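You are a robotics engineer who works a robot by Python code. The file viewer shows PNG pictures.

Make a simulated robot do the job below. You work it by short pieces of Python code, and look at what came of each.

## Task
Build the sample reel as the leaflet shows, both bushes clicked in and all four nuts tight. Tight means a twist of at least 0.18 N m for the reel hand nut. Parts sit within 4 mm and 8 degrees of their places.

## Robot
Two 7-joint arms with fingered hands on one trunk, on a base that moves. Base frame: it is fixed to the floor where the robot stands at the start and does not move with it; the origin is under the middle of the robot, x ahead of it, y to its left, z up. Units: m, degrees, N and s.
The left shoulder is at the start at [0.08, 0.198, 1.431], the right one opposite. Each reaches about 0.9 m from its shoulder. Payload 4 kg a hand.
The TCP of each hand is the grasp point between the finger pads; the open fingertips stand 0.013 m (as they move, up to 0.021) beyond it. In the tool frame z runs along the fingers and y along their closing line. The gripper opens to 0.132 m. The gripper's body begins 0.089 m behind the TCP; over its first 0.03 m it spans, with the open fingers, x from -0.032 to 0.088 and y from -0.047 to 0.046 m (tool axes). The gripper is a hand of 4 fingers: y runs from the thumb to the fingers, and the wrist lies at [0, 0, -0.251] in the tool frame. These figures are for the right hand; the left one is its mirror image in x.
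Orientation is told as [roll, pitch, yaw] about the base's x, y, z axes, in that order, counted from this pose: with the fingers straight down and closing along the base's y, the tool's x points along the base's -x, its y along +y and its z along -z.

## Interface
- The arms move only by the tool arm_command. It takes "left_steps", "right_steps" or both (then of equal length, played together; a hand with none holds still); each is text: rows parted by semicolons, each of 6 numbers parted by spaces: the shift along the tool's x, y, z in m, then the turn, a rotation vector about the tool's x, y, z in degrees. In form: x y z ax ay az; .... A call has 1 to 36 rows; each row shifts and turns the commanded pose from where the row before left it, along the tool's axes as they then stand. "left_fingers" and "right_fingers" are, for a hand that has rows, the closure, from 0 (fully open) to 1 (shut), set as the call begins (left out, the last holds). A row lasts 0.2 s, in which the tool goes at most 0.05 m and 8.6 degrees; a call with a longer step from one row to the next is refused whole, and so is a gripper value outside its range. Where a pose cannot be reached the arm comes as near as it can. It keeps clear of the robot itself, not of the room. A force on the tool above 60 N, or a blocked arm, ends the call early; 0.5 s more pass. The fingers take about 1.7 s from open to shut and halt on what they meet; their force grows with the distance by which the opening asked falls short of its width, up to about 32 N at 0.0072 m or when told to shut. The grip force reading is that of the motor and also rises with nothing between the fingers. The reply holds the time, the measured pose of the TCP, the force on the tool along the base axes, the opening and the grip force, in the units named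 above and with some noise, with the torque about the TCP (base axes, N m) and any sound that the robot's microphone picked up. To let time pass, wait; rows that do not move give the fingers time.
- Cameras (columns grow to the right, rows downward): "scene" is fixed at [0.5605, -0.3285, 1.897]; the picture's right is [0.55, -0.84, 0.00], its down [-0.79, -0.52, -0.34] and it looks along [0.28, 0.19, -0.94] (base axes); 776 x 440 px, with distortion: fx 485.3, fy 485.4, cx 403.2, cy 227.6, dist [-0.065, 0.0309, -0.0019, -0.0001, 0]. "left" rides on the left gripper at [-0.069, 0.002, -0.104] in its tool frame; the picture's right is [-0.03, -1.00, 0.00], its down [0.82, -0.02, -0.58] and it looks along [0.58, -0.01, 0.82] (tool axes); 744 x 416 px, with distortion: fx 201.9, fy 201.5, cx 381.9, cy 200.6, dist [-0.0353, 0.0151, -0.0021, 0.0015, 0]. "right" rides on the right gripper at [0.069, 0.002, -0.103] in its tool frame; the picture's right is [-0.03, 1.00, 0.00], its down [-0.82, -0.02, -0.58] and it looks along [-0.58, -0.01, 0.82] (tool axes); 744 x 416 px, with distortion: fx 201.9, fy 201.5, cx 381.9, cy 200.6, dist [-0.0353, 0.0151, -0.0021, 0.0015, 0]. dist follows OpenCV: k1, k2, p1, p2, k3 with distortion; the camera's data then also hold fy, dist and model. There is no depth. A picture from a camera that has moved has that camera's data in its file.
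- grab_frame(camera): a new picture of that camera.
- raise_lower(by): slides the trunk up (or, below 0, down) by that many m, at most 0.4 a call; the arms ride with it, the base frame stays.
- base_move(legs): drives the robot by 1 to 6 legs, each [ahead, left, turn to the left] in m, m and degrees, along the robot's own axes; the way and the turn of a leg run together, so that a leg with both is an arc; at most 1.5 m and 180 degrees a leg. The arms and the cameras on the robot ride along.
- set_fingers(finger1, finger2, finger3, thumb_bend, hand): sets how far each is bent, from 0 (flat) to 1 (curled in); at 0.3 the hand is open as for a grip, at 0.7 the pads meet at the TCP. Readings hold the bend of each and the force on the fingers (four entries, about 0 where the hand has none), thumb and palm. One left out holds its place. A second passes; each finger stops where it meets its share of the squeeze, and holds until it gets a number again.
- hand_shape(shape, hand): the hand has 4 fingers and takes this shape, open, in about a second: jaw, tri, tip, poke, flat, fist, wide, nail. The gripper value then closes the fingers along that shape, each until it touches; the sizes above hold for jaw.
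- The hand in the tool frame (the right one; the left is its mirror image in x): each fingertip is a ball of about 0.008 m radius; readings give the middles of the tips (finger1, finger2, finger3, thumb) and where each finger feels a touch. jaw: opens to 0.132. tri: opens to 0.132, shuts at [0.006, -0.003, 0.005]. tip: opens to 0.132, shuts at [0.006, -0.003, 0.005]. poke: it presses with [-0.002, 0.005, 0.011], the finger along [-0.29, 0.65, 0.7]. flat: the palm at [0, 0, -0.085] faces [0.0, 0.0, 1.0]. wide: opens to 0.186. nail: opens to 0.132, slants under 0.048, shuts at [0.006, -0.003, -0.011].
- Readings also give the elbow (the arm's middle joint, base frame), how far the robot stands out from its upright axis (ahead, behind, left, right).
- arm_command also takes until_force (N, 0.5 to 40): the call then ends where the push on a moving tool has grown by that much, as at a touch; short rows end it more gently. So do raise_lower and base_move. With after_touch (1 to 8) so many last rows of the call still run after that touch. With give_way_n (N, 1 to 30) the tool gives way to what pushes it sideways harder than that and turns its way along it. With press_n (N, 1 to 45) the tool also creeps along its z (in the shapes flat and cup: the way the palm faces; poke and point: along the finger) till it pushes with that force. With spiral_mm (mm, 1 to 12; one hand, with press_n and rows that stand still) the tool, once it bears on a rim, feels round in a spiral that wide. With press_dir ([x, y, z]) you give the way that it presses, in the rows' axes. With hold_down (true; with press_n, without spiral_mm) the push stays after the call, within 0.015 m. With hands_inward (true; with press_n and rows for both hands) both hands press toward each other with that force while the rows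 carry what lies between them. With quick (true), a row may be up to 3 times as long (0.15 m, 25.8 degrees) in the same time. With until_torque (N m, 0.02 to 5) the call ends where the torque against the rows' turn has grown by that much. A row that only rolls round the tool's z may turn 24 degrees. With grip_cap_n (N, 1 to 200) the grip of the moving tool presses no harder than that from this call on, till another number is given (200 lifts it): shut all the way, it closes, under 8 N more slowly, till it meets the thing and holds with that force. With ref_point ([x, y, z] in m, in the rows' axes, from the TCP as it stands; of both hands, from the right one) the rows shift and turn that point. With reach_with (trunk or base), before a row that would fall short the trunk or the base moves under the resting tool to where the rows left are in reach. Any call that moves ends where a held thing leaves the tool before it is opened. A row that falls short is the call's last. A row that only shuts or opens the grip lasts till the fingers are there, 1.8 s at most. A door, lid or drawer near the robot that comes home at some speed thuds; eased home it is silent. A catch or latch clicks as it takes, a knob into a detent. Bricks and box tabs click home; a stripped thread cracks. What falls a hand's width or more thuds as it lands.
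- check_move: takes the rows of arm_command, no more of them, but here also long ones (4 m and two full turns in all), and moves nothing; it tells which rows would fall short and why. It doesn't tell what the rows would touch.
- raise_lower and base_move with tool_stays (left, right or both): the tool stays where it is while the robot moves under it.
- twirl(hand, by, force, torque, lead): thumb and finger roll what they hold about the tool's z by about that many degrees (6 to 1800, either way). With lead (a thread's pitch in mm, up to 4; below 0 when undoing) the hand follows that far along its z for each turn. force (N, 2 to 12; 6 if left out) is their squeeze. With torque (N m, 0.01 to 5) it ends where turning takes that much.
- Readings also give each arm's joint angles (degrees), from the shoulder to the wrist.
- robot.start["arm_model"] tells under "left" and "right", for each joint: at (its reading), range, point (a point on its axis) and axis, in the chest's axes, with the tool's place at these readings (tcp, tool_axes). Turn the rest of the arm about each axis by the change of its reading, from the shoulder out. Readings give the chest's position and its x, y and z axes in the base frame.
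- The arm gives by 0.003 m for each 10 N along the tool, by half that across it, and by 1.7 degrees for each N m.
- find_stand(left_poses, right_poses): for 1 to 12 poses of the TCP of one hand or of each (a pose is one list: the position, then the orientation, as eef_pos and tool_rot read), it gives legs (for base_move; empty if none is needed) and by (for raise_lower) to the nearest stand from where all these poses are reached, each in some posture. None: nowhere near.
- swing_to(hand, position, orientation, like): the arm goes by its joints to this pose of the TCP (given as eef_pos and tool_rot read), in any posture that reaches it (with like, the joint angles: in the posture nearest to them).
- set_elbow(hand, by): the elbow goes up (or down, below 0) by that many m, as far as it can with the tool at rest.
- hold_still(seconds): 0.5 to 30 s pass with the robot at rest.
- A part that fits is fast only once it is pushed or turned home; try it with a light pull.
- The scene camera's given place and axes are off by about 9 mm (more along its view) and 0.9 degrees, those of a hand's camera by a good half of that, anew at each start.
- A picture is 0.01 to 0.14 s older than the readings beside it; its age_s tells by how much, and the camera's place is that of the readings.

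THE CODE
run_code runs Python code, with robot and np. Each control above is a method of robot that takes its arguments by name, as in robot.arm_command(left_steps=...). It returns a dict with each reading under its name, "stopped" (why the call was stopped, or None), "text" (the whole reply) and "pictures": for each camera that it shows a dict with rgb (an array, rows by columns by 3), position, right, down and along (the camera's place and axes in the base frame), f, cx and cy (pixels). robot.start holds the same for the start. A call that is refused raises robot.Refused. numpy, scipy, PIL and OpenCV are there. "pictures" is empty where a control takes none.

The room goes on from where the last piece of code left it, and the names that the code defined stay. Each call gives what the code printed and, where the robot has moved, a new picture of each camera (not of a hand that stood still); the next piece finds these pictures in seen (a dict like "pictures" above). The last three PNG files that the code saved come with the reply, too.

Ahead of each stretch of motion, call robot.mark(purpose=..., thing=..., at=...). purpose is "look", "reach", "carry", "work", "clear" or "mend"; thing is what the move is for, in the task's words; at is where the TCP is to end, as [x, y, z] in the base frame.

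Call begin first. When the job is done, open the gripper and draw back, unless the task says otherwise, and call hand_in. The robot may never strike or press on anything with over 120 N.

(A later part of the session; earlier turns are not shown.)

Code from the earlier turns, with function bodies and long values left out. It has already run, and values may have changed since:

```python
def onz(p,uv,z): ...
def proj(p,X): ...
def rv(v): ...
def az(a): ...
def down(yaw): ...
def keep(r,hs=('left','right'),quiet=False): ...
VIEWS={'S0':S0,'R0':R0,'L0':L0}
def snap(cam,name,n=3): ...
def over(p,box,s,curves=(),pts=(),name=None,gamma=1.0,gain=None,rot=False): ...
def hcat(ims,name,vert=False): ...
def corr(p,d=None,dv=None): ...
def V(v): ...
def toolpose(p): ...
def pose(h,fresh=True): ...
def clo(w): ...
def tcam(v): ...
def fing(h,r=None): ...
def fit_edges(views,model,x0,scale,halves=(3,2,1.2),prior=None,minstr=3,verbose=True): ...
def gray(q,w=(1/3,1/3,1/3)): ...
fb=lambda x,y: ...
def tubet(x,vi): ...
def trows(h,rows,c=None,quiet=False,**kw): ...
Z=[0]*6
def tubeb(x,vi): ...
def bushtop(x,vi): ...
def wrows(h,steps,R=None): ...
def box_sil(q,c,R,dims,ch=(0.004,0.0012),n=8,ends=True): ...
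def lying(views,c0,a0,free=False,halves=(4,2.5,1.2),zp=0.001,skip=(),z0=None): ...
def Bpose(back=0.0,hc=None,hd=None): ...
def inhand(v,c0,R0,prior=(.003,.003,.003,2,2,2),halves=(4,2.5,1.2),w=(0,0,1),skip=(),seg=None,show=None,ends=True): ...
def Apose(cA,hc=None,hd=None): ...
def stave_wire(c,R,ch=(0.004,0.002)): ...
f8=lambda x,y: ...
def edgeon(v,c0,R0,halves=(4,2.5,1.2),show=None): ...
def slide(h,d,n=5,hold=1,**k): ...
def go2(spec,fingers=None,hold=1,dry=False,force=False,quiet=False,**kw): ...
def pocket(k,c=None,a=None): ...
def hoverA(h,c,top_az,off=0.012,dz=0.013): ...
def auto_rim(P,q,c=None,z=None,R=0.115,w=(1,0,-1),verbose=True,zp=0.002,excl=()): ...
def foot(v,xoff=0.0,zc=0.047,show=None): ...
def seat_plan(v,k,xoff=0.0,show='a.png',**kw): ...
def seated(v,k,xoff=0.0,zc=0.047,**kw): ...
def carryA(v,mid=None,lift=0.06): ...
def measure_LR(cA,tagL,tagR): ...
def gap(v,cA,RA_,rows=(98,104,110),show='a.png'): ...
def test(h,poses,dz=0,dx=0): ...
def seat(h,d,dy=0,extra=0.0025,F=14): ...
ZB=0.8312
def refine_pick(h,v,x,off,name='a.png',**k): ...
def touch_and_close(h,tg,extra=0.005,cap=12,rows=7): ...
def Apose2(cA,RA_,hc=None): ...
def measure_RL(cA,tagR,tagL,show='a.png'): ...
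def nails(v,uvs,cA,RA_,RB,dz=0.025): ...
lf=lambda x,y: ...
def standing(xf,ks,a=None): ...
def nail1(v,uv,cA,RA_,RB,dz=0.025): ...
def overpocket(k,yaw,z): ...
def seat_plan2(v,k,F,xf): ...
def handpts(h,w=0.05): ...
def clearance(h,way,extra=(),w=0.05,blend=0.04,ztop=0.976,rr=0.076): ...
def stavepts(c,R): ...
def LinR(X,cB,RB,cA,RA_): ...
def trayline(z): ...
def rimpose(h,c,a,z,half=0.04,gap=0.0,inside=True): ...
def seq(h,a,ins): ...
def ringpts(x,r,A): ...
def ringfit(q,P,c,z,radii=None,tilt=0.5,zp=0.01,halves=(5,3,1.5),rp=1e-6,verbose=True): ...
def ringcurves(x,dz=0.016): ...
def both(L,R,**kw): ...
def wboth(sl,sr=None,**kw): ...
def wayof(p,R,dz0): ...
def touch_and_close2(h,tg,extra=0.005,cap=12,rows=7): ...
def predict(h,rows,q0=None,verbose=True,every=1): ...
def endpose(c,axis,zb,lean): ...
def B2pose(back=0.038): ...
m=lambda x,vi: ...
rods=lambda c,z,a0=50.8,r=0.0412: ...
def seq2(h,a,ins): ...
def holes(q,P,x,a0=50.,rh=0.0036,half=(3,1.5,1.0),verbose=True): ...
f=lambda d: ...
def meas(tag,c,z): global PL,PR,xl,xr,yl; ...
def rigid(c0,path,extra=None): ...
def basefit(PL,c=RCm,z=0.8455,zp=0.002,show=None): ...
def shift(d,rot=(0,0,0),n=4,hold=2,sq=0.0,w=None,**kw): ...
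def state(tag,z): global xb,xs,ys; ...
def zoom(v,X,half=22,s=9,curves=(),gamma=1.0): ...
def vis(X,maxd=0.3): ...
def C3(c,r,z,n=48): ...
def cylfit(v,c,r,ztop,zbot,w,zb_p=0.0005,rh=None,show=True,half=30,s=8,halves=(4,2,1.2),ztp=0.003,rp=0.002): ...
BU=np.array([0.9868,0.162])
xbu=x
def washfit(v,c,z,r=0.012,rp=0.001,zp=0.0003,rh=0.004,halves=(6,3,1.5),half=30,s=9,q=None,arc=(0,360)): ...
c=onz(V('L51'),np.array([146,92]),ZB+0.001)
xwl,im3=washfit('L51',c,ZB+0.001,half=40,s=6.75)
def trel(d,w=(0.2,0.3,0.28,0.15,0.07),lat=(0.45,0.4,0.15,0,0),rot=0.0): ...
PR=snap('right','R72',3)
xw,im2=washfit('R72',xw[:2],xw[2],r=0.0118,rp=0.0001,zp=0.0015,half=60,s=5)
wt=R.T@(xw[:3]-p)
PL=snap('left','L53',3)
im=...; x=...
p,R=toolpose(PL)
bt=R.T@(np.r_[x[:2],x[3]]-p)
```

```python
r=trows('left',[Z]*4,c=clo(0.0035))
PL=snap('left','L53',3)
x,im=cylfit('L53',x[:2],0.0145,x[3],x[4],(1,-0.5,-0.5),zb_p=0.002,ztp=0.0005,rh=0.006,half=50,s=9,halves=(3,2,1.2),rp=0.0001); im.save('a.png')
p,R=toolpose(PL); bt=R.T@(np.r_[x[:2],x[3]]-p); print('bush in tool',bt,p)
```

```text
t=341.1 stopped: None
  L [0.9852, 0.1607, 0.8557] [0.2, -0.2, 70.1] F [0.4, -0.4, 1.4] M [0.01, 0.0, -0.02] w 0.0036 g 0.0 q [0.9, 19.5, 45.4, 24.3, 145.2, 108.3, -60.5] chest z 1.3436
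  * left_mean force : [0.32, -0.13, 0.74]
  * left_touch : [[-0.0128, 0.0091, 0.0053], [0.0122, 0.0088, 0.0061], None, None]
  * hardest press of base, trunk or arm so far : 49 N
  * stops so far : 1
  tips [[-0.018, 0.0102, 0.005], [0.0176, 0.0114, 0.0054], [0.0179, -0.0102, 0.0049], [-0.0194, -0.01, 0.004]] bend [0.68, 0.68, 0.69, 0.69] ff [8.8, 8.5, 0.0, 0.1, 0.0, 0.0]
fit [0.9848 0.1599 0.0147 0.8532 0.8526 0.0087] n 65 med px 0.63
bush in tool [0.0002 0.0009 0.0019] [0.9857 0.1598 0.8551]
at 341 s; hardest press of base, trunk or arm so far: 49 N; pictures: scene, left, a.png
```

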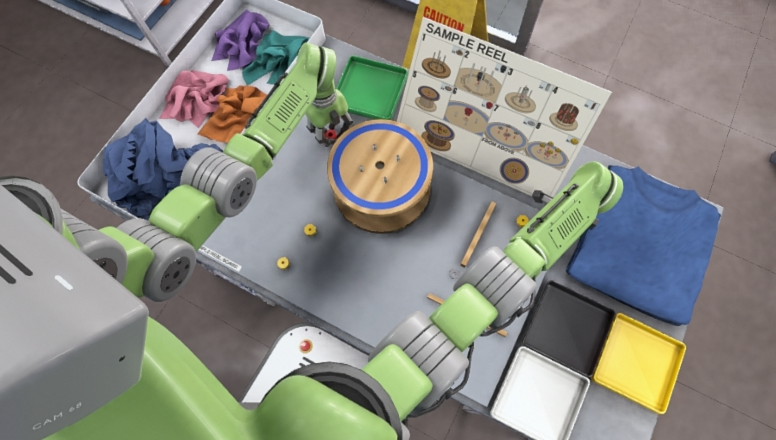

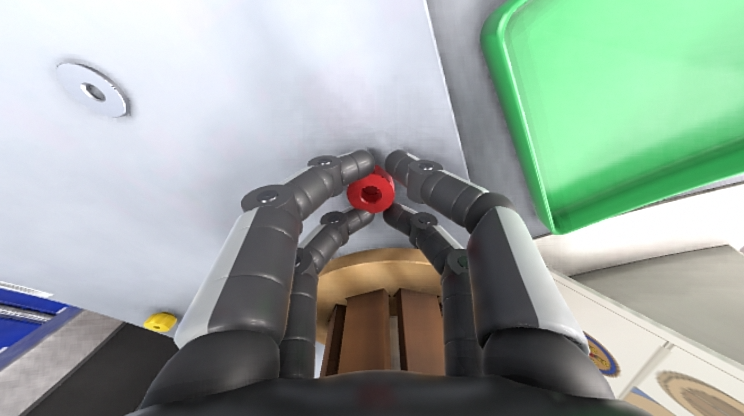

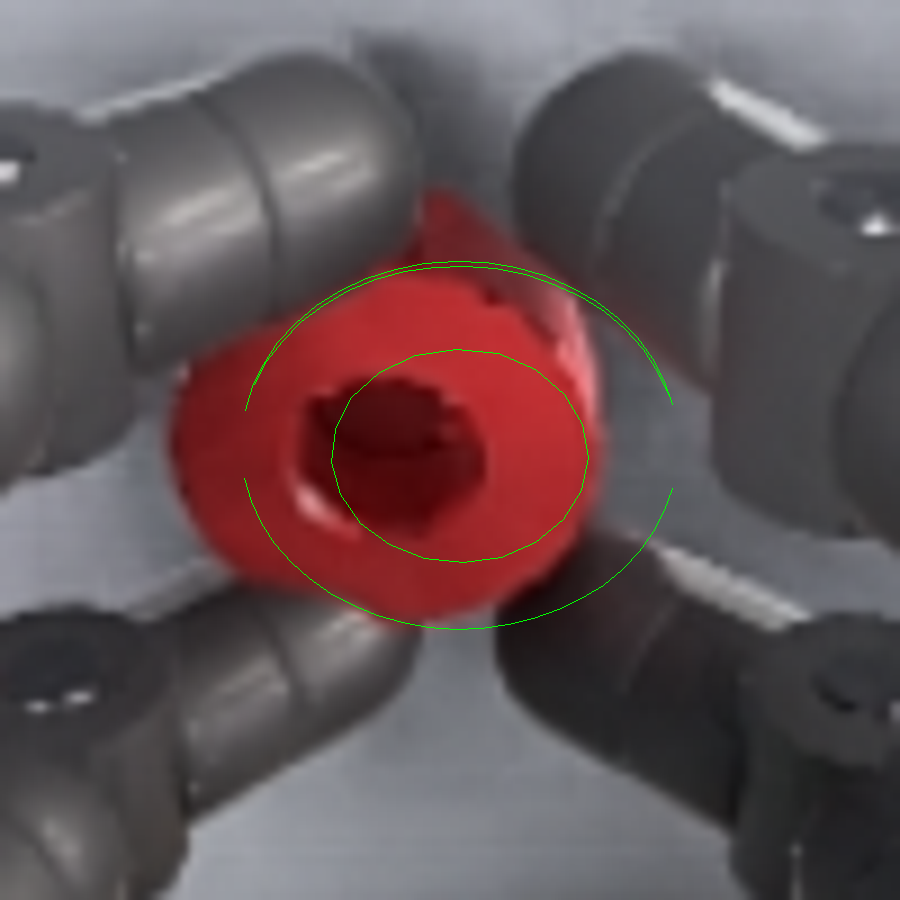

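```python
def bushwire(x,r=0.0145,hh=0.0097,rs=0.009,H=0.0215):
    R=rv([x[3],x[4],0]); f=lambda r_,z:np.array([x[:3]+R@(r_*az(a)+[0,0,z]) for a in np.arange(0,361,10.)])
    return [f(r,0),f(0.006,0),f(r,hh),f(rs,H)]
def bushfit(v,x0,arcs,hole=(0,360),halves=(3,2,1.2),zp=0.001,tp=8):
    qt=tcam(v); P=VIEWS[v]
    def m(x,vi):
        R=rv([x[3],x[4],0]); f=lambda r_,z,A:np.array([x[:3]+R@(r_*az(a)+[0,0,z]) for a in A])
        if vi==0: return [(f(0.0145,z,np.arange(a,b,6.)),0) for a,b,z in arcs]
        return [(f(0.006,0,np.arange(hole[0],hole[1],10.)),0)]
    return fit_edges([(qt,gray(P,(1,-0.5,-0.5))),(qt,gray(P,(1,0,0)))],m,x0,[.001]*3+[1,1],halves=halves,prior=[.005,.005,zp,tp,tp])
qt=tcam('L53'); x0=np.r_[onz(qt,np.array([370.5,193.5]),0.001),12,0]
over(qt,(330,145,420,235),10,bushwire(x0),name='a.png'); print(x0)
```

```text
[-0.0012  0.0058  0.001  12.      0.    ]
at 341 s; hardest press of base, trunk or arm so far: 49 N; pictures: a.png
```

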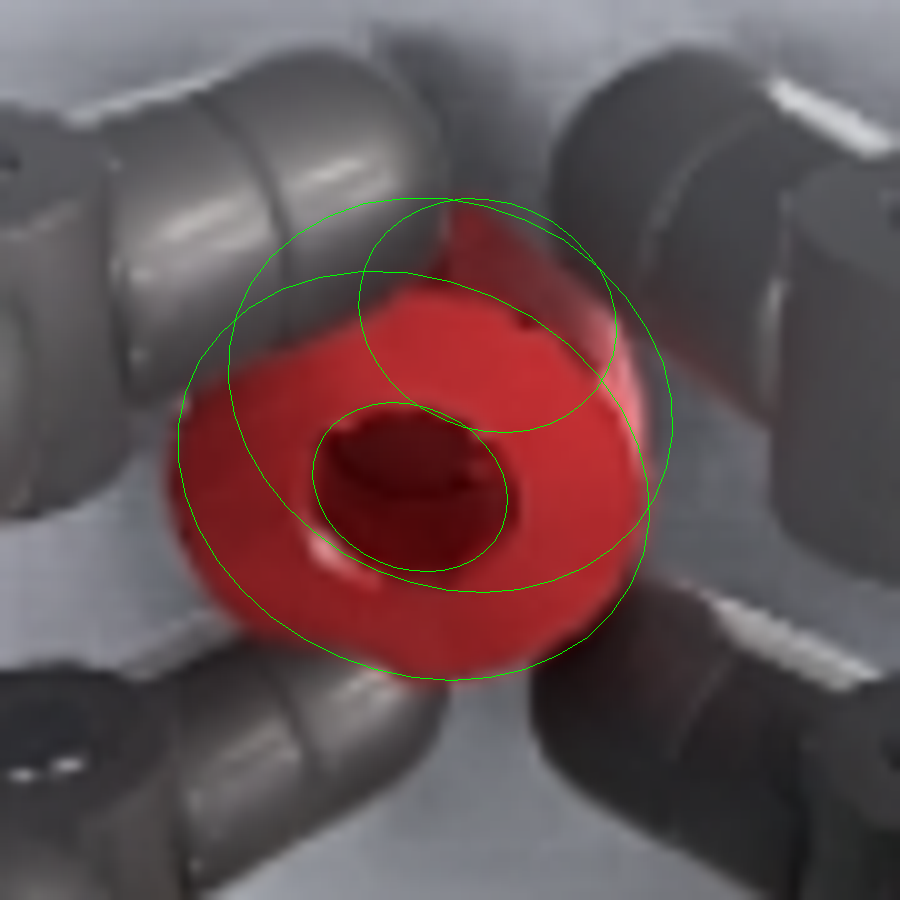

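```python
xq=bushfit('L53',np.r_[x0[:3],5,0],[(62,112,0),(-12,12,0),(272,312,0),(186,262,0.0097)])
over(qt,(330,145,420,235),10,bushwire(xq),name='a.png')
```

```text
fit [ 0.      0.0058  0.0023 -1.4803  1.5303] n 73 med px 0.18
at 341 s; hardest press of base, trunk or arm so far: 49 N; pictures: a.png
```

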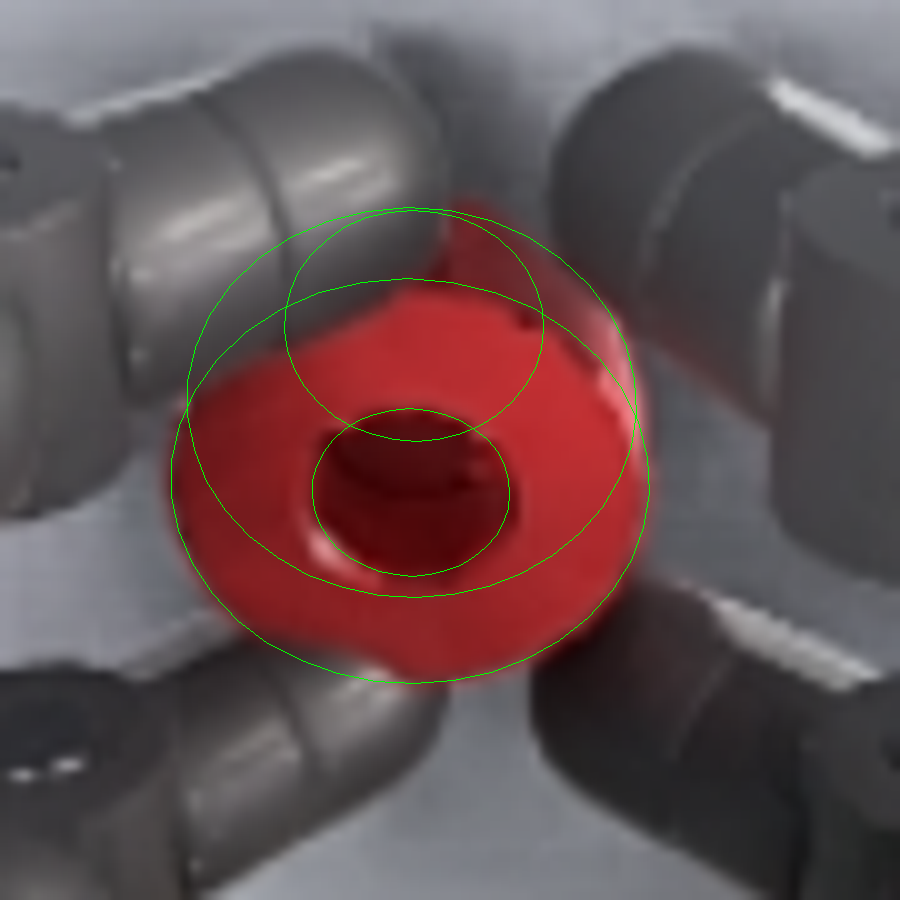

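```python
r=keep(robot.set_fingers(hand='left',finger1=0.70,finger2=0.70,finger3=0.712,thumb_bend=0.712),hs=('left',)); fing('left')
PL=snap('left','L54',3); qt=tcam('L54')
xq=bushfit('L54',np.r_[0,0.004,0.002,0,0],[(70,112,0),(-8,8,0),(262,305,0),(235,262,0.0097)],halves=(4,2,1.2))
over(qt,(330,145,420,235),10,bushwire(xq),name='a.png')
```

```text
t=342.1 stopped: None
  L [0.9852, 0.1609, 0.8555] [0.2, -0.2, 70.1] F [0.0, 0.2, 2.1] M [-0.02, 0.01, -0.02] w 0.002 g 8.9 q [0.9, 19.6, 45.4, 24.2, 145.2, 108.3, -60.5] chest z 1.3436
  * left_mean force : [-0.17, -0.11, 1.53]
  * left_touch : [[-0.0128, 0.009, 0.0056], [0.0125, 0.0087, 0.0066], [0.0114, -0.0028, 0.0043], None]
  * hardest press of base, trunk or arm so far : 49 N
  * stops so far : 1
  tips [[-0.018, 0.0102, 0.005], [0.0176, 0.0114, 0.0054], [0.018, -0.0064, 0.0042], [-0.0189, -0.0059, 0.0052]] bend [0.69, 0.68, 0.71, 0.71] ff [9.3, 8.8, 0.6, 0.0, 0.0, 0.0]
fit [ 0.0002  0.0052  0.0024 -2.4125  2.6112] n 62 med px 0.17
at 342 s; hardest press of base, trunk or arm so far: 49 N; pictures: scene, a.png
```

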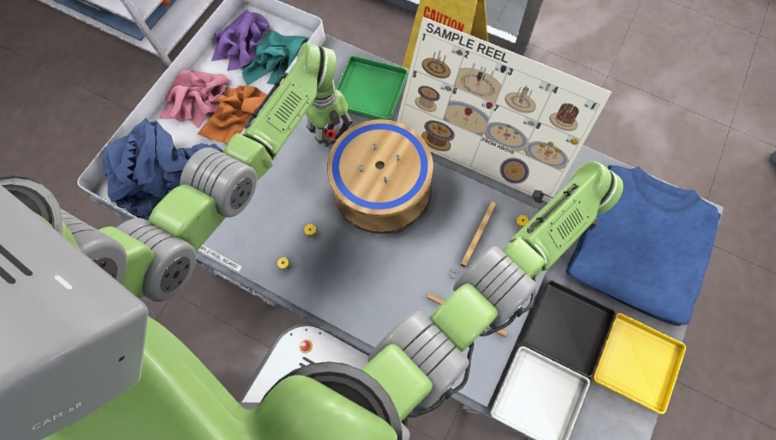

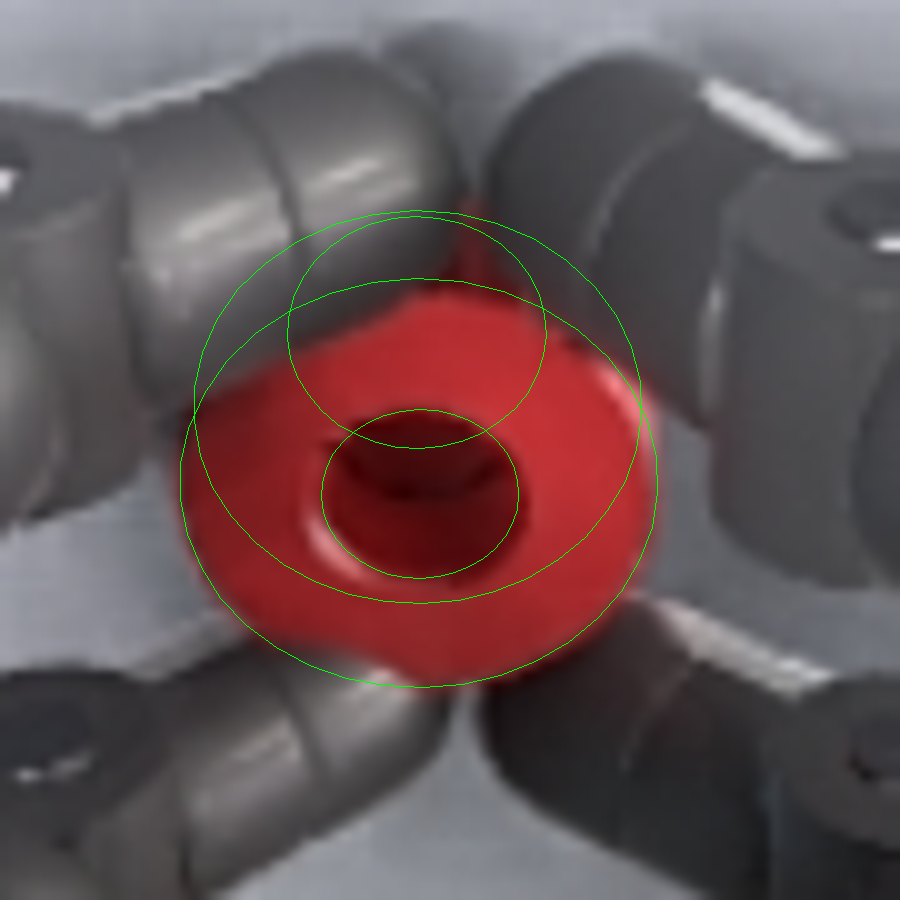

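```python
RT=np.array([0.9372,-0.0192]); ZT=0.954
pl,Rl=pose('left'); Ri=down(50.8); hi=np.r_[RT,ZT+0.012+0.0238]-Ri@np.array([0.0001,0.005,0])
way=[(pl+[0,0.003,0.02],Rl),(np.r_[pl[:2]+[0,0.003],1.008],down(66)),(np.r_[hi[:2],1.008],Ri),(hi,Ri)]
print(clearance('left',way[:2],w=0.0,rr=0.115,ztop=0.955,blend=0.02))
robot.mark(purpose='carry',thing='red bush',at=list(map(float,hi-[0,0,0.024])))
r=go2({'left':dict(way=way,blend=0.02,v=0.03,ease=(3,3))}); assert not r['stopped']; fing('left')
PL=snap('left','L55',4); qt=tcam('L55')
xq=bushfit('L55',np.r_[0,0.0045,0.0023,0,0],[(70,112,0),(-8,8,0),(262,305,0)],halves=(4,2,1.2),tp=2,zp=0.0005)
over(qt,(330,145,420,235),8,bushwire(xq),name='a.png')
xl=ringfit(corr(PL),PL,RT,ZT,tilt=0.15)
over(corr(PL),(130,0,630,330),3,ringcurves(xl)+[np.linspace(X,X+[0,0,0.018],2) for X in rods(xl,xl[2])]+[C3(xl,0.0098,xl[2])],name='b.png')
p,R=toolpose(PL); print('hole in tool',R.T@(xl[:3]-p))
```

```text
(np.float64(0.0377), np.float64(0.8427))
t=345.4 stopped: None
  L [0.9406, -0.0212, 0.9899] [-0.1, -0.3, 50.5] F [-0.3, 0.7, -0.8] M [0.02, 0.03, -0.02] w 0.002 g 7.9 q [-19.9, 7.1, 74.6, 25.0, 129.4, 135.2, -75.0] chest z 1.3435
  * left_touch : [[-0.0134, 0.0088, 0.0058], [0.0132, 0.0094, 0.0064], [0.0123, -0.0025, 0.0048], None]
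  * hardest press of base, trunk or arm so far : 49 N
  * stops so far : 1
    left rows 16 at [ 0.9416 -0.0209  0.9891] miss mm [ 0.4  1.4 -0.7] deg [ 0.1  -0.26 -0.05]
  tips [[-0.0169, 0.0098, 0.0061], [0.0176, 0.0114, 0.0054], [0.018, -0.0064, 0.0042], [-0.0192, -0.0058, 0.0035]] bend [0.69, 0.68, 0.71, 0.71] ff [8.0, 7.4, 0.8, 0.0, 0.1, 0.1]
fit [ 0.0008  0.0052  0.0035 -0.3892  1.4563] n 59 med px 0.18
fit [ 0.9384 -0.0193  0.9508  0.0625 -0.1856  0.0883  0.1041] n 165 med px 0.12
  arcs [(np.float64(2.0), np.float64(14.0)), (np.float64(88.0), np.float64(148.0)), (np.float64(214.0), np.float64(248.0)), (np.float64(312.0), np.float64(356.0))]
hole in tool [0.0009 0.0036 0.0383]
at 345 s; hardest press of base, trunk or arm so far: 49 N; pictures: scene, left, a.png, b.png
```

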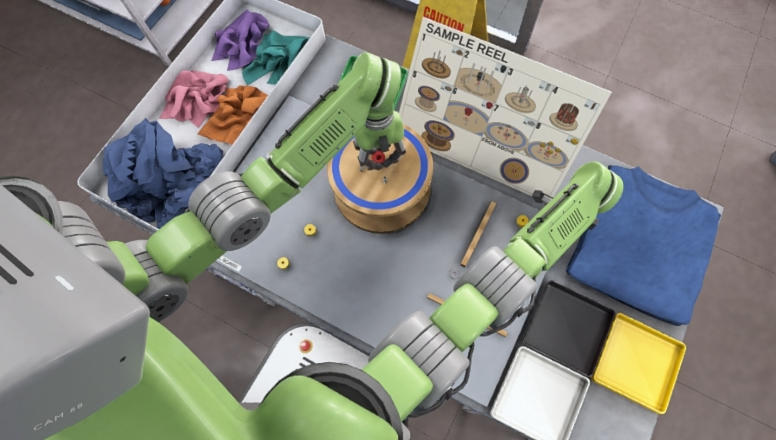

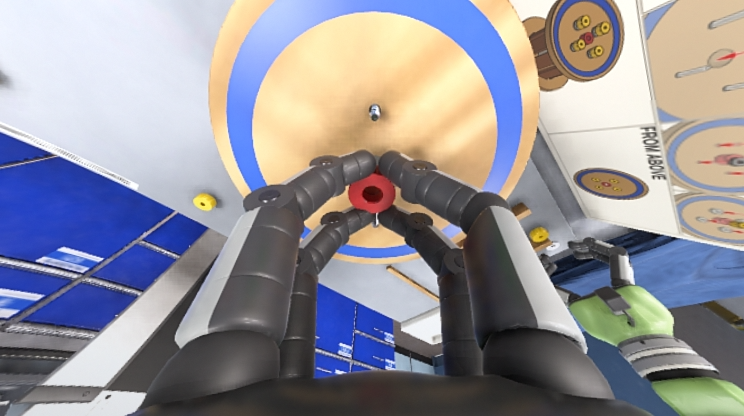

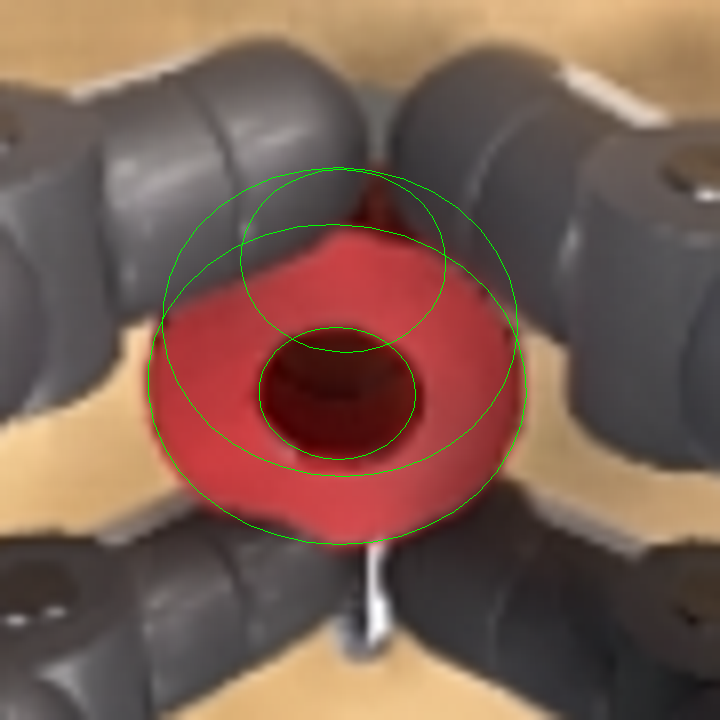

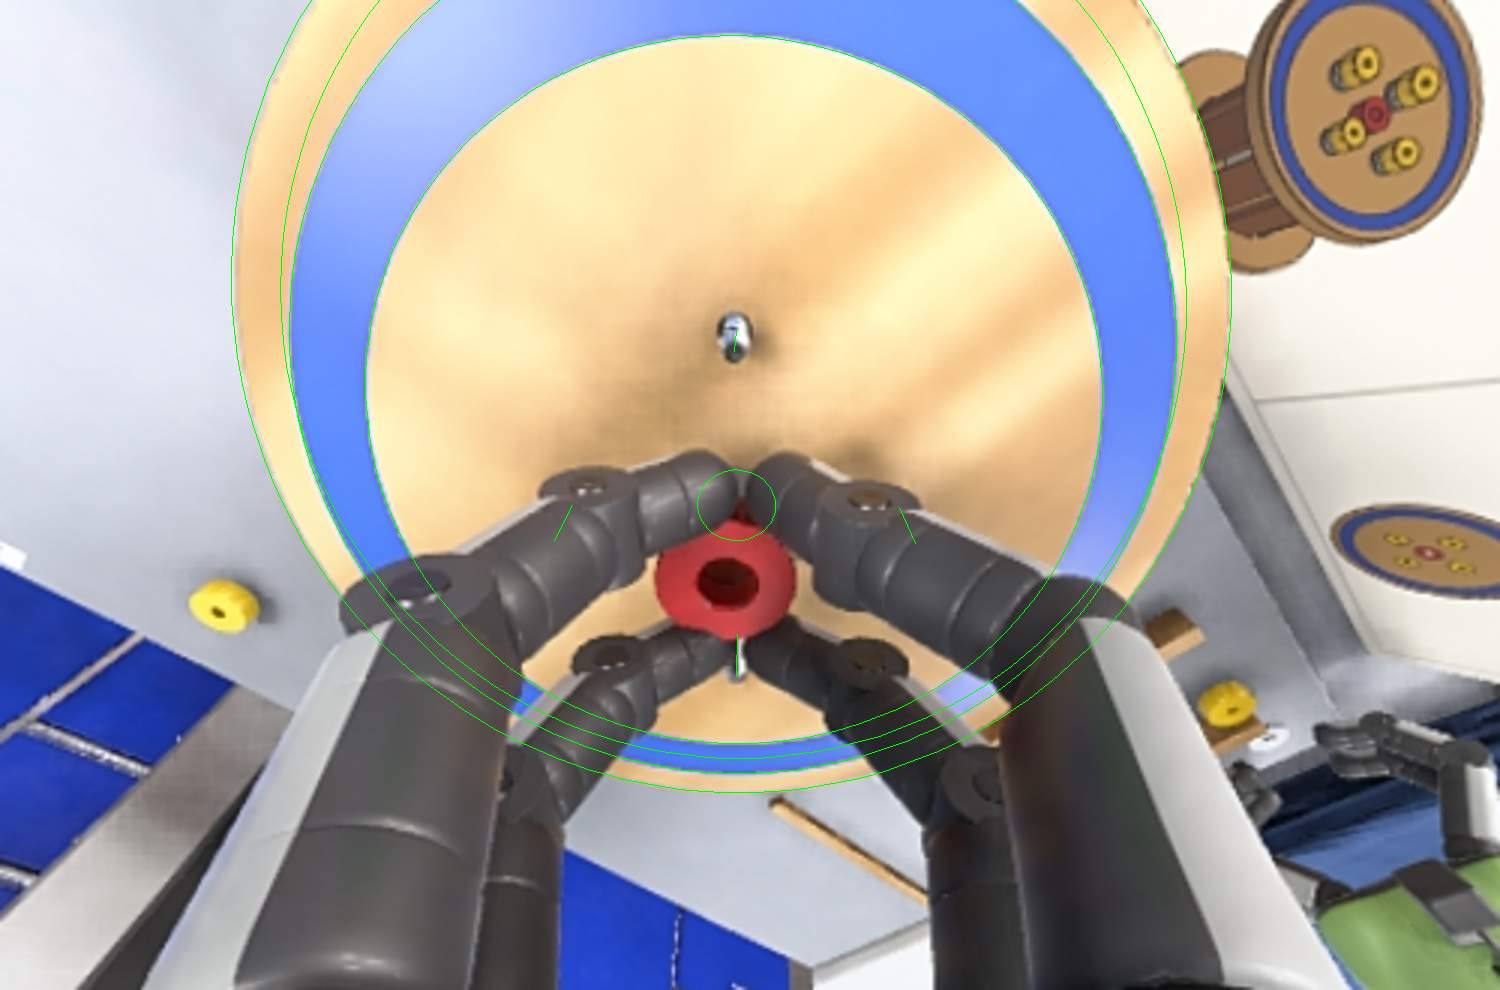

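```python
robot.mark(purpose='work',thing='red bush',at=list(map(float,pose('left')[0]-[0,0,0.026])))
p0=pose('left')[0]
rows=[[0.00025,-0.0008,0.004,0,0,0]]*2+[[0,0,0.003,0,0,0]]*7+[Z]
r=trows('left',rows,until_force=12); fing('left'); print(pose('left')[0]-p0, [l for l in r['text'].split('\n') if 'heard' in l])
PL=snap('left','L56',3); qt=tcam('L56')
xl=ringfit(corr(PL),PL,xl[:2],xl[2],tilt=0.15); p,R=toolpose(PL); ht=R.T@(xl[:3]-p); print('hole in tool',ht)
over(qt,(330,145,420,235),8,bushwire(np.r_[ht-[0,0,0.0097],0,0])[:3],name='a.png')
```

```text
t=347.9 stopped: stopped in row 10 (left hand): the force on the tool changed by as much as was asked; the commanded pose now lies on the row's line, as far along as the tool got
  L [0.9436, -0.0225, 0.9693] [-0.1, -0.4, 50.5] F [0.8, 1.2, 1.7] M [0.03, 0.03, 0.02] w 0.0012 g 3.5 q [-20.0, 7.3, 70.7, 26.9, 131.6, 131.7, -72.6] chest z 1.3435
  * left_touch : [[-0.0133, 0.0097, 0.0036], [0.0161, 0.0124, 0.0079], [0.0135, -0.0036, 0.0043], [-0.0119, -0.0039, 0.0022]]
  * hardest press of base, trunk or arm so far : 49 N
  * stops so far : 1
  * stopped in row 10 (left hand) : the force on the tool changed by as much as was asked; the commanded pose now lies on the row's line, as far along as the tool got
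  tips [[-0.0178, 0.0101, 0.0053], [0.0175, 0.0124, 0.0065], [0.0177, -0.0087, 0.0051], [-0.0176, -0.0061, 0.0046]] bend [0.69, 0.67, 0.7, 0.71] ff [3.0, 2.7, 0.6, 0.0, 0.6, 0.1]
[ 0.0032 -0.0023 -0.0224] []
fit [ 0.9387 -0.0211  0.9512  0.0645 -0.1323  0.0883  0.1041] n 165 med px 0.12
  arcs [(np.float64(2.0), np.float64(12.0)), (np.float64(90.0), np.float64(140.0)), (np.float64(206.0), np.float64(260.0)), (np.float64(320.0), np.float64(356.0))]
hole in tool [0.0023 0.0061 0.0155]
at 348 s; hardest press of base, trunk or arm so far: 49 N; pictures: scene, left, a.png
```

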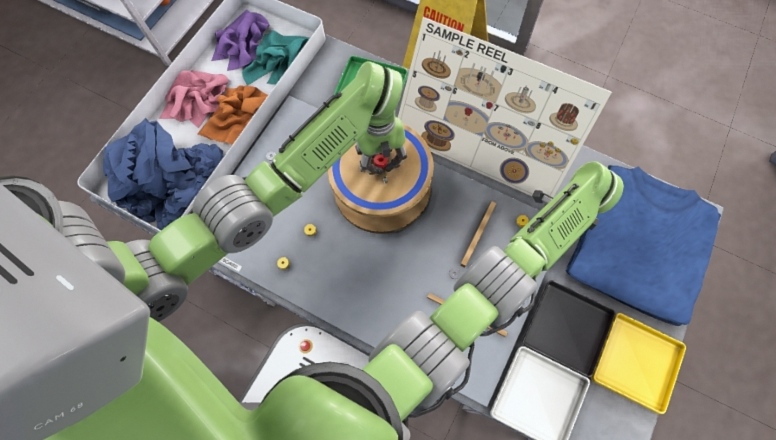

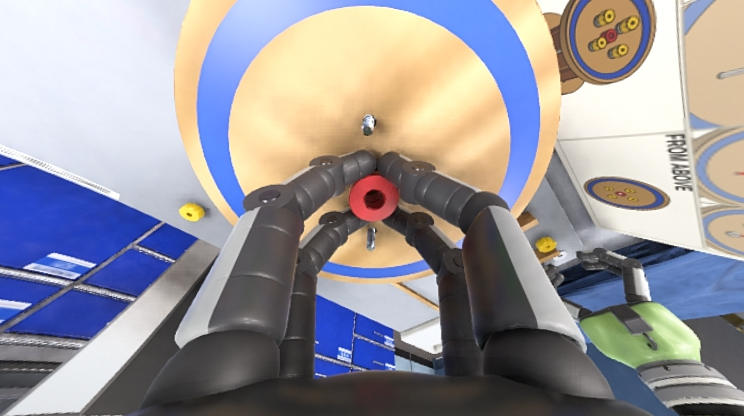

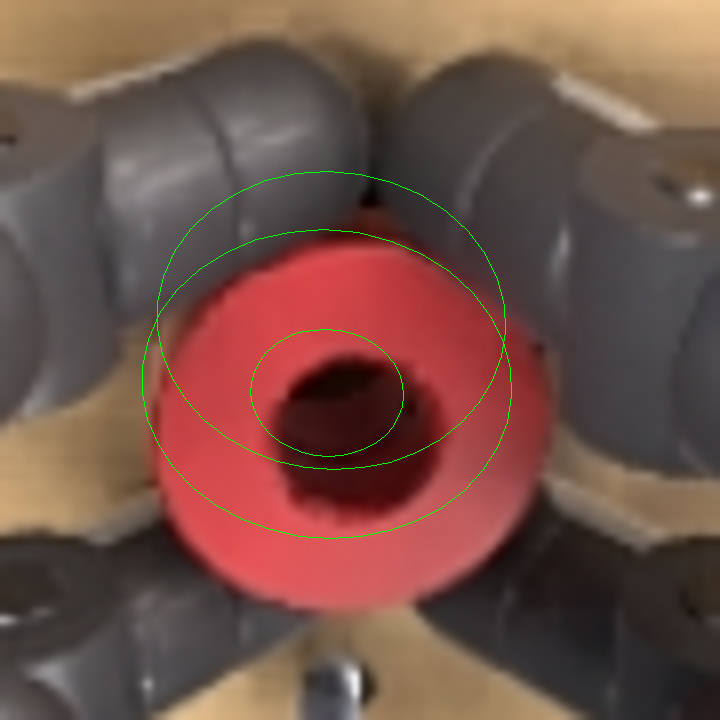

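```python
PL=snap('left','L56',6); qt=tcam('L56')
xq=bushfit('L56',np.r_[0.0,0.0038,-0.003,0,5],[(-100,130,0),(195,258,0)],halves=(4,2,1.2),tp=10,zp=0.005)
over(qt,(335,160,410,235),12,bushwire(xq)+[np.array([xq[:3]+rv([xq[3],xq[4],0])@(0.006*az(a)+[0,0,0.0215]) for a in range(0,361,10)])],name='a.png',gamma=0.7)
S=snap('scene','S12',6); qs=corr(S); p,R=toolpose(PL)
off=np.r_[0.9389,-0.0194,0.9545]-xl[:3]
over(qs,(360,140,402,182),20,[p+off+c@R.T for c in bushwire(xq)]+[C3([0.9389,-0.0194],0.0098,0.9545)],name='b.png')
print('foot in tool',xq[:3]+rv([xq[3],xq[4],0])@[0,0,0.0215],'hole',ht)
```

```text
fit [-0.0006  0.0037 -0.004  -8.3677 12.1441] n 91 med px 0.18
foot in tool [0.0039 0.0068 0.0168] hole [0.0023 0.0061 0.0155]
at 348 s; hardest press of base, trunk or arm so far: 49 N; pictures: a.png, b.png
```

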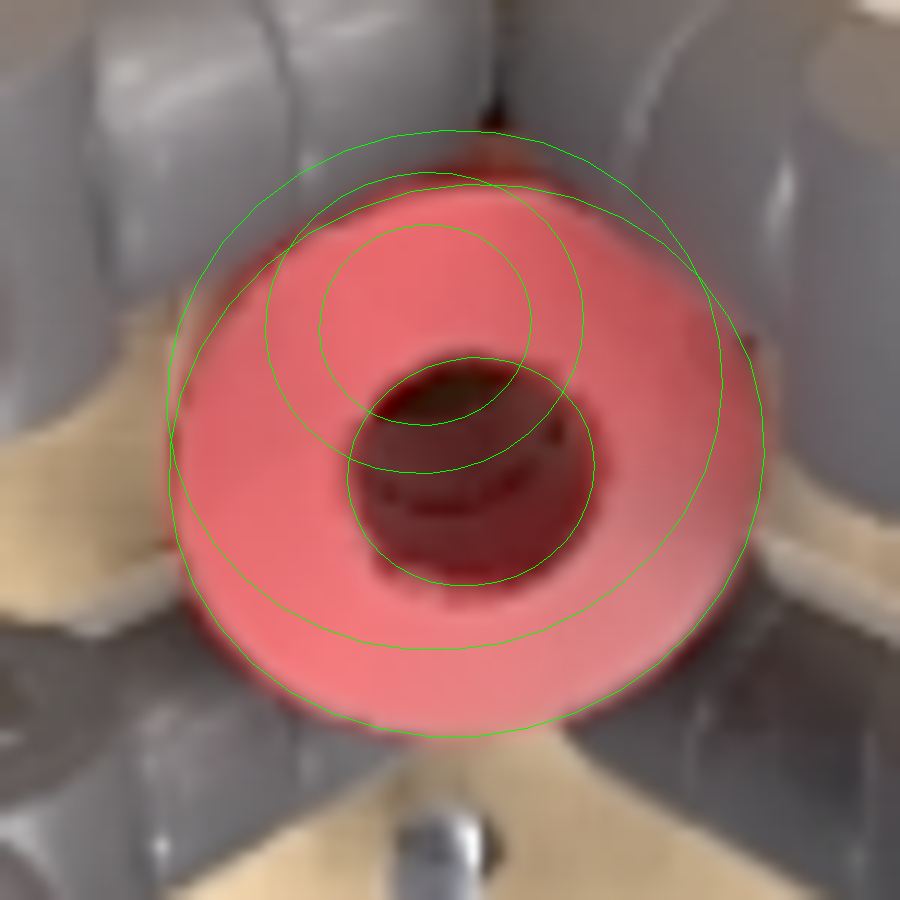

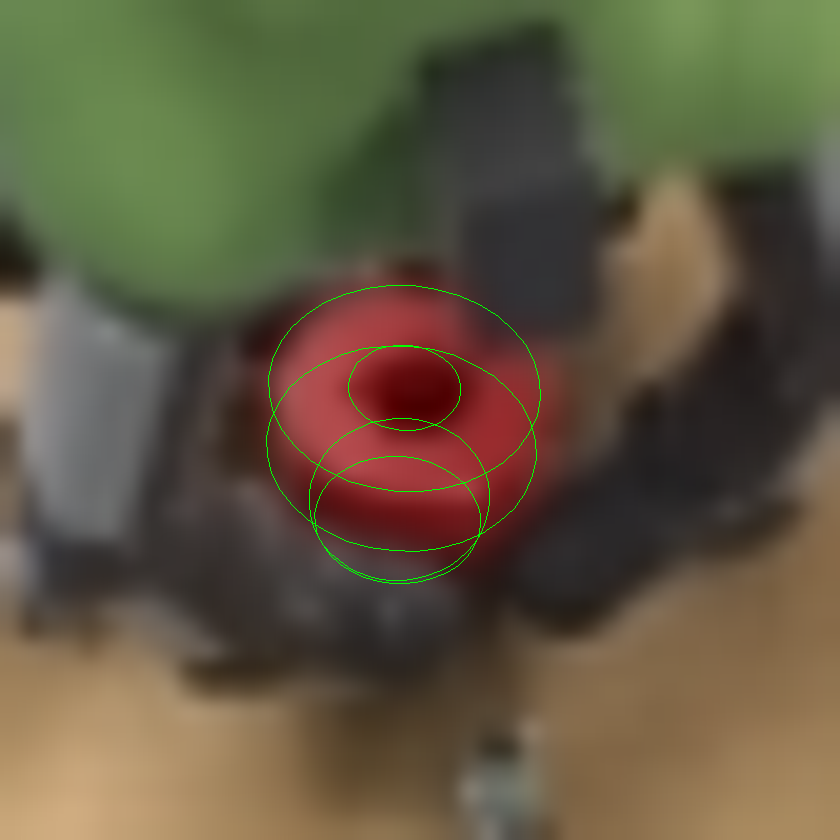

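```python
robot.mark(purpose='mend',thing='red bush',at=list(map(float,pose('left')[0])))
r=trows('left',[[0,0,-0.001,0,0,0],[-0.0009,-0.0004,0,0,0,0],[-0.0009,-0.0004,0,0,0,0],[0,0,0.0005,0,0,0],Z,Z]); fing('left')
def bushlook(tag,x0,arcs=[(-100,130,0),(195,258,0)],tp=10,zp=0.005):
    global PL,xl,ht,xq
    PL=snap('left',tag,5); qt=tcam(tag)
    xl=ringfit(corr(PL),PL,xl[:2],xl[2],tilt=0.15,verbose=False); p,R=toolpose(PL); ht=R.T@(xl[:3]-p)
    xq=bushfit(tag,x0,arcs,halves=(4,2,1.2),tp=tp,zp=zp); u_=proj(qt,xq[:3])
    over(qt,(u_[0]-38,u_[1]-40,u_[0]+38,u_[1]+36),12,bushwire(xq)+[np.array([xq[:3]+rv([xq[3],xq[4],0])@(0.006*az(a)+[0,0,0.0215]) for a in range(0,361,10)])],name='a.png',gamma=0.7)
    print('top rel hole',xq[:3]-ht,'foot rel hole',xq[:3]+rv([xq[3],xq[4],0])@[0,0,0.0215]-ht,'hole',ht)
bushlook('L57',xq)
```

```text
t=349.8 stopped: None
  L [0.944, -0.0228, 0.9694] [-0.4, -0.5, 50.6] F [-0.3, -0.3, 0.9] M [0.0, 0.02, 0.02] w 0.002 g 2.7 q [-19.8, 7.5, 70.4, 26.9, 131.8, 131.5, -72.6] chest z 1.3451
  * left_mean force : [0.0, 0.24, 0.23]
  * left_touch : [[-0.0124, 0.0106, 0.0037], [0.0159, 0.0116, 0.0073], [0.0126, -0.0031, 0.0015], None]
  * hardest press of base, trunk or arm so far : 49 N
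  * stops so far : 1
  tips [[-0.0183, 0.0097, 0.0058], [0.0175, 0.0124, 0.0065], [0.018, -0.0057, 0.0033], [-0.0188, -0.0073, 0.0044]] bend [0.68, 0.67, 0.71, 0.7] ff [2.3, 1.8, 1.8, 0.0, 0.0, 0.0]
fit [-0.0006  0.0046 -0.0039 -6.8348 19.2677] n 91 med px 0.18
top rel hole [-0.0041 -0.0021 -0.0195] foot rel hole [0.003  0.0004 0.0006] hole [0.0035 0.0068 0.0157]
at 350 s; hardest press of base, trunk or arm so far: 49 N; pictures: scene, a.png
```

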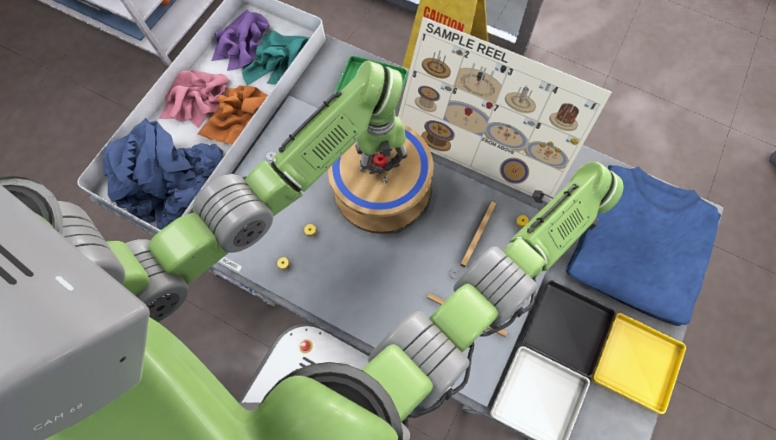

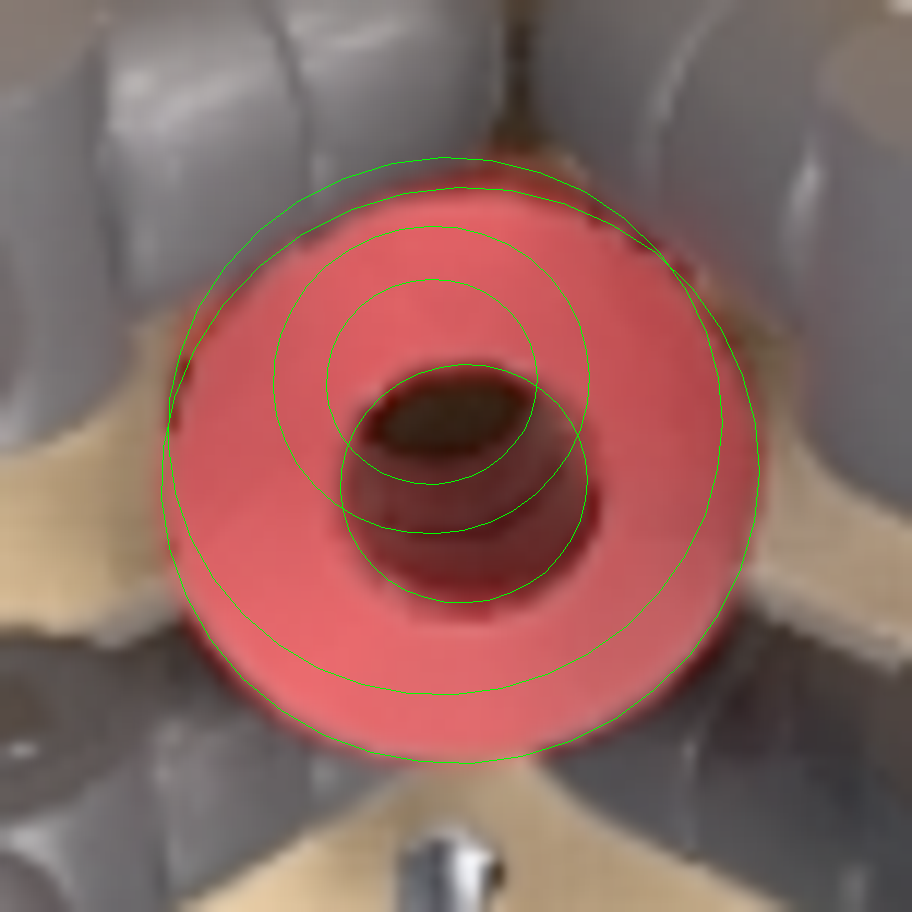

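```python
r=trows('left',[[0.0011,0.0006,-0.0003,0,0,0],[0.0011,0.0006,0,0,0,0],[0.0008,0.0004,0,0,0,0],Z,Z]); fing('left')
bushlook('L58',np.r_[xq[:3],-4,8])
```

```text
t=350.8 stopped: None
  L [0.9419, -0.0216, 0.9699] [-0.2, -0.3, 50.7] F [0.8, 1.4, 1.6] M [-0.03, 0.04, -0.04] w 0.0011 g 3.1 q [-20.0, 6.8, 71.0, 27.2, 131.6, 131.8, -72.7] chest z 1.3451
  * left_mean force : [1.29, 1.16, 2.28]
  * left_touch : [[-0.0119, 0.0086, 0.0025], [0.0169, 0.0101, 0.0095], [0.0128, -0.0043, 0.001], [-0.0115, -0.0049, -0.0008]]
  * hardest press of base, trunk or arm so far : 49 N
  * stops so far : 1
  tips [[-0.0183, 0.0097, 0.0058], [0.0187, 0.0113, 0.0059], [0.018, -0.0057, 0.0033], [-0.0186, -0.0055, 0.0035]] bend [0.69, 0.68, 0.71, 0.71] ff [1.6, 4.1, 0.6, 0.0, 0.3, 0.0]
fit [-0.0008  0.0037 -0.0048 -4.4136 15.6937] n 91 med px 0.19
top rel hole [-0.0027 -0.0008 -0.0202] foot rel hole [0.0031 0.0008 0.0004] hole [0.002  0.0046 0.0154]
at 351 s; hardest press of base, trunk or arm so far: 49 N; pictures: scene, a.png
```

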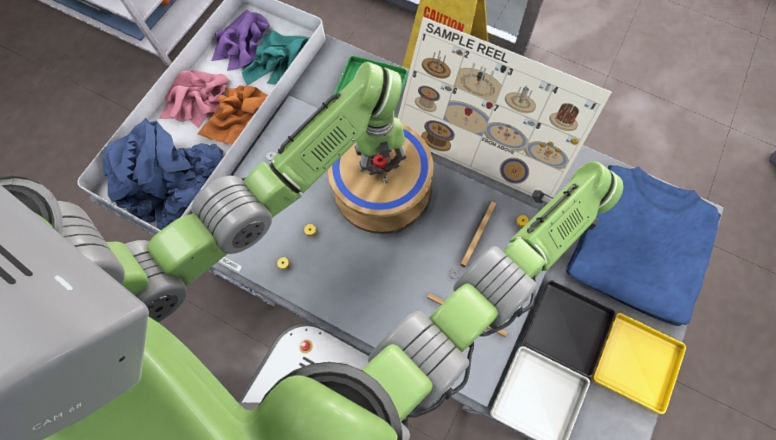

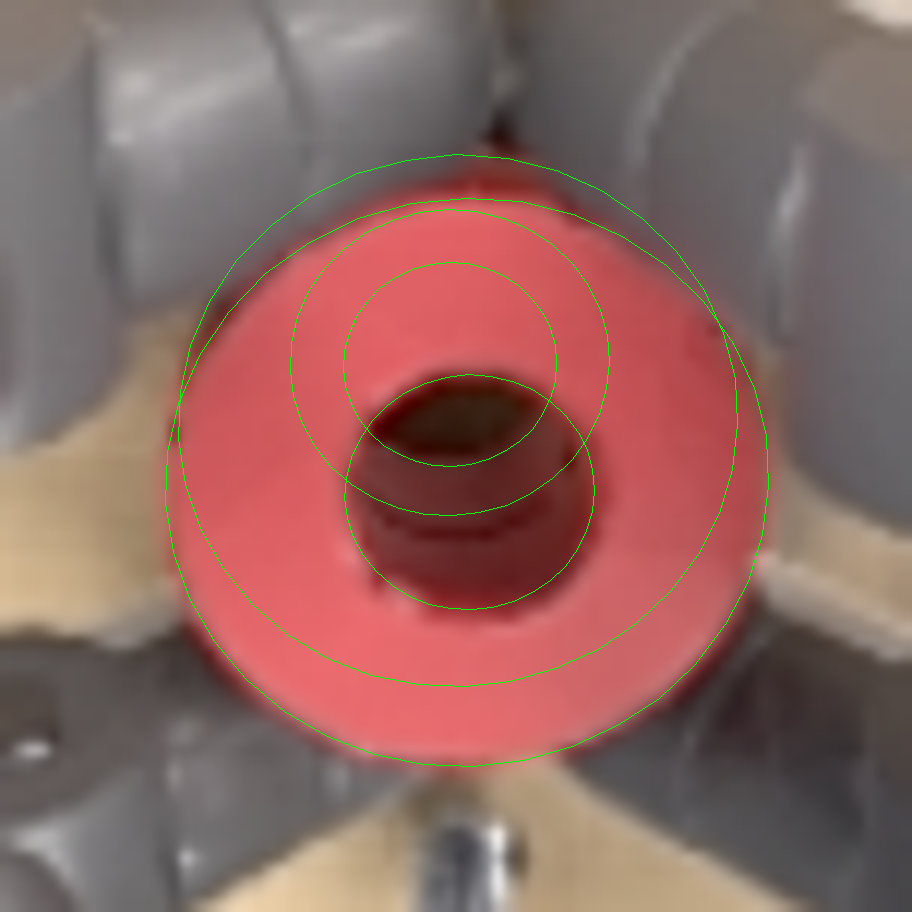

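```python
rows=[[0,0,-0.003,0,0,0],[-0.0005,-0.002,-0.002,0,0,0],[-0.001,-0.006,0,0,0,0],[-0.0005,-0.006,0,0,0,0],[0,-0.002,0.001,0,0,0],[0,0,0.002,0,0,0],[0,0,0.001,0,0,0],Z]
r=trows('left',rows); fing('left')
bushlook('L59',xq)
```

```text
t=352.6 stopped: None
  L [0.9555, -0.0305, 0.9709] [-0.2, -0.3, 50.7] F [-1.0, 0.1, 0.3] M [0.01, 0.0, -0.02] w 0.0008 g 1.0 q [-20.5, 11.6, 67.0, 25.7, 132.4, 130.6, -71.3] chest z 1.3451
  * left_touch : [[-0.0113, 0.0089, 0.0026], [0.013, 0.0112, 0.0038], None, None]
  * hardest press of base, trunk or arm so far : 49 N
  * stops so far : 1
  tips [[-0.0179, 0.0102, 0.0049], [0.018, 0.011, 0.0075], [0.0185, -0.0063, 0.0053], [-0.0186, -0.0055, 0.0035]] bend [0.69, 0.68, 0.71, 0.71] ff [0.8, 0.8, 0.1, 0.1, 0.0, 0.0]
fit [-0.0004  0.0039 -0.0064 -0.881  15.522 ] n 91 med px 0.18
top rel hole [-0.0031 -0.0157 -0.0227] foot rel hole [ 0.0027 -0.0154 -0.002 ] hole [0.0027 0.0196 0.0163]
at 353 s; hardest press of base, trunk or arm so far: 49 N; pictures: scene, left, a.png
```

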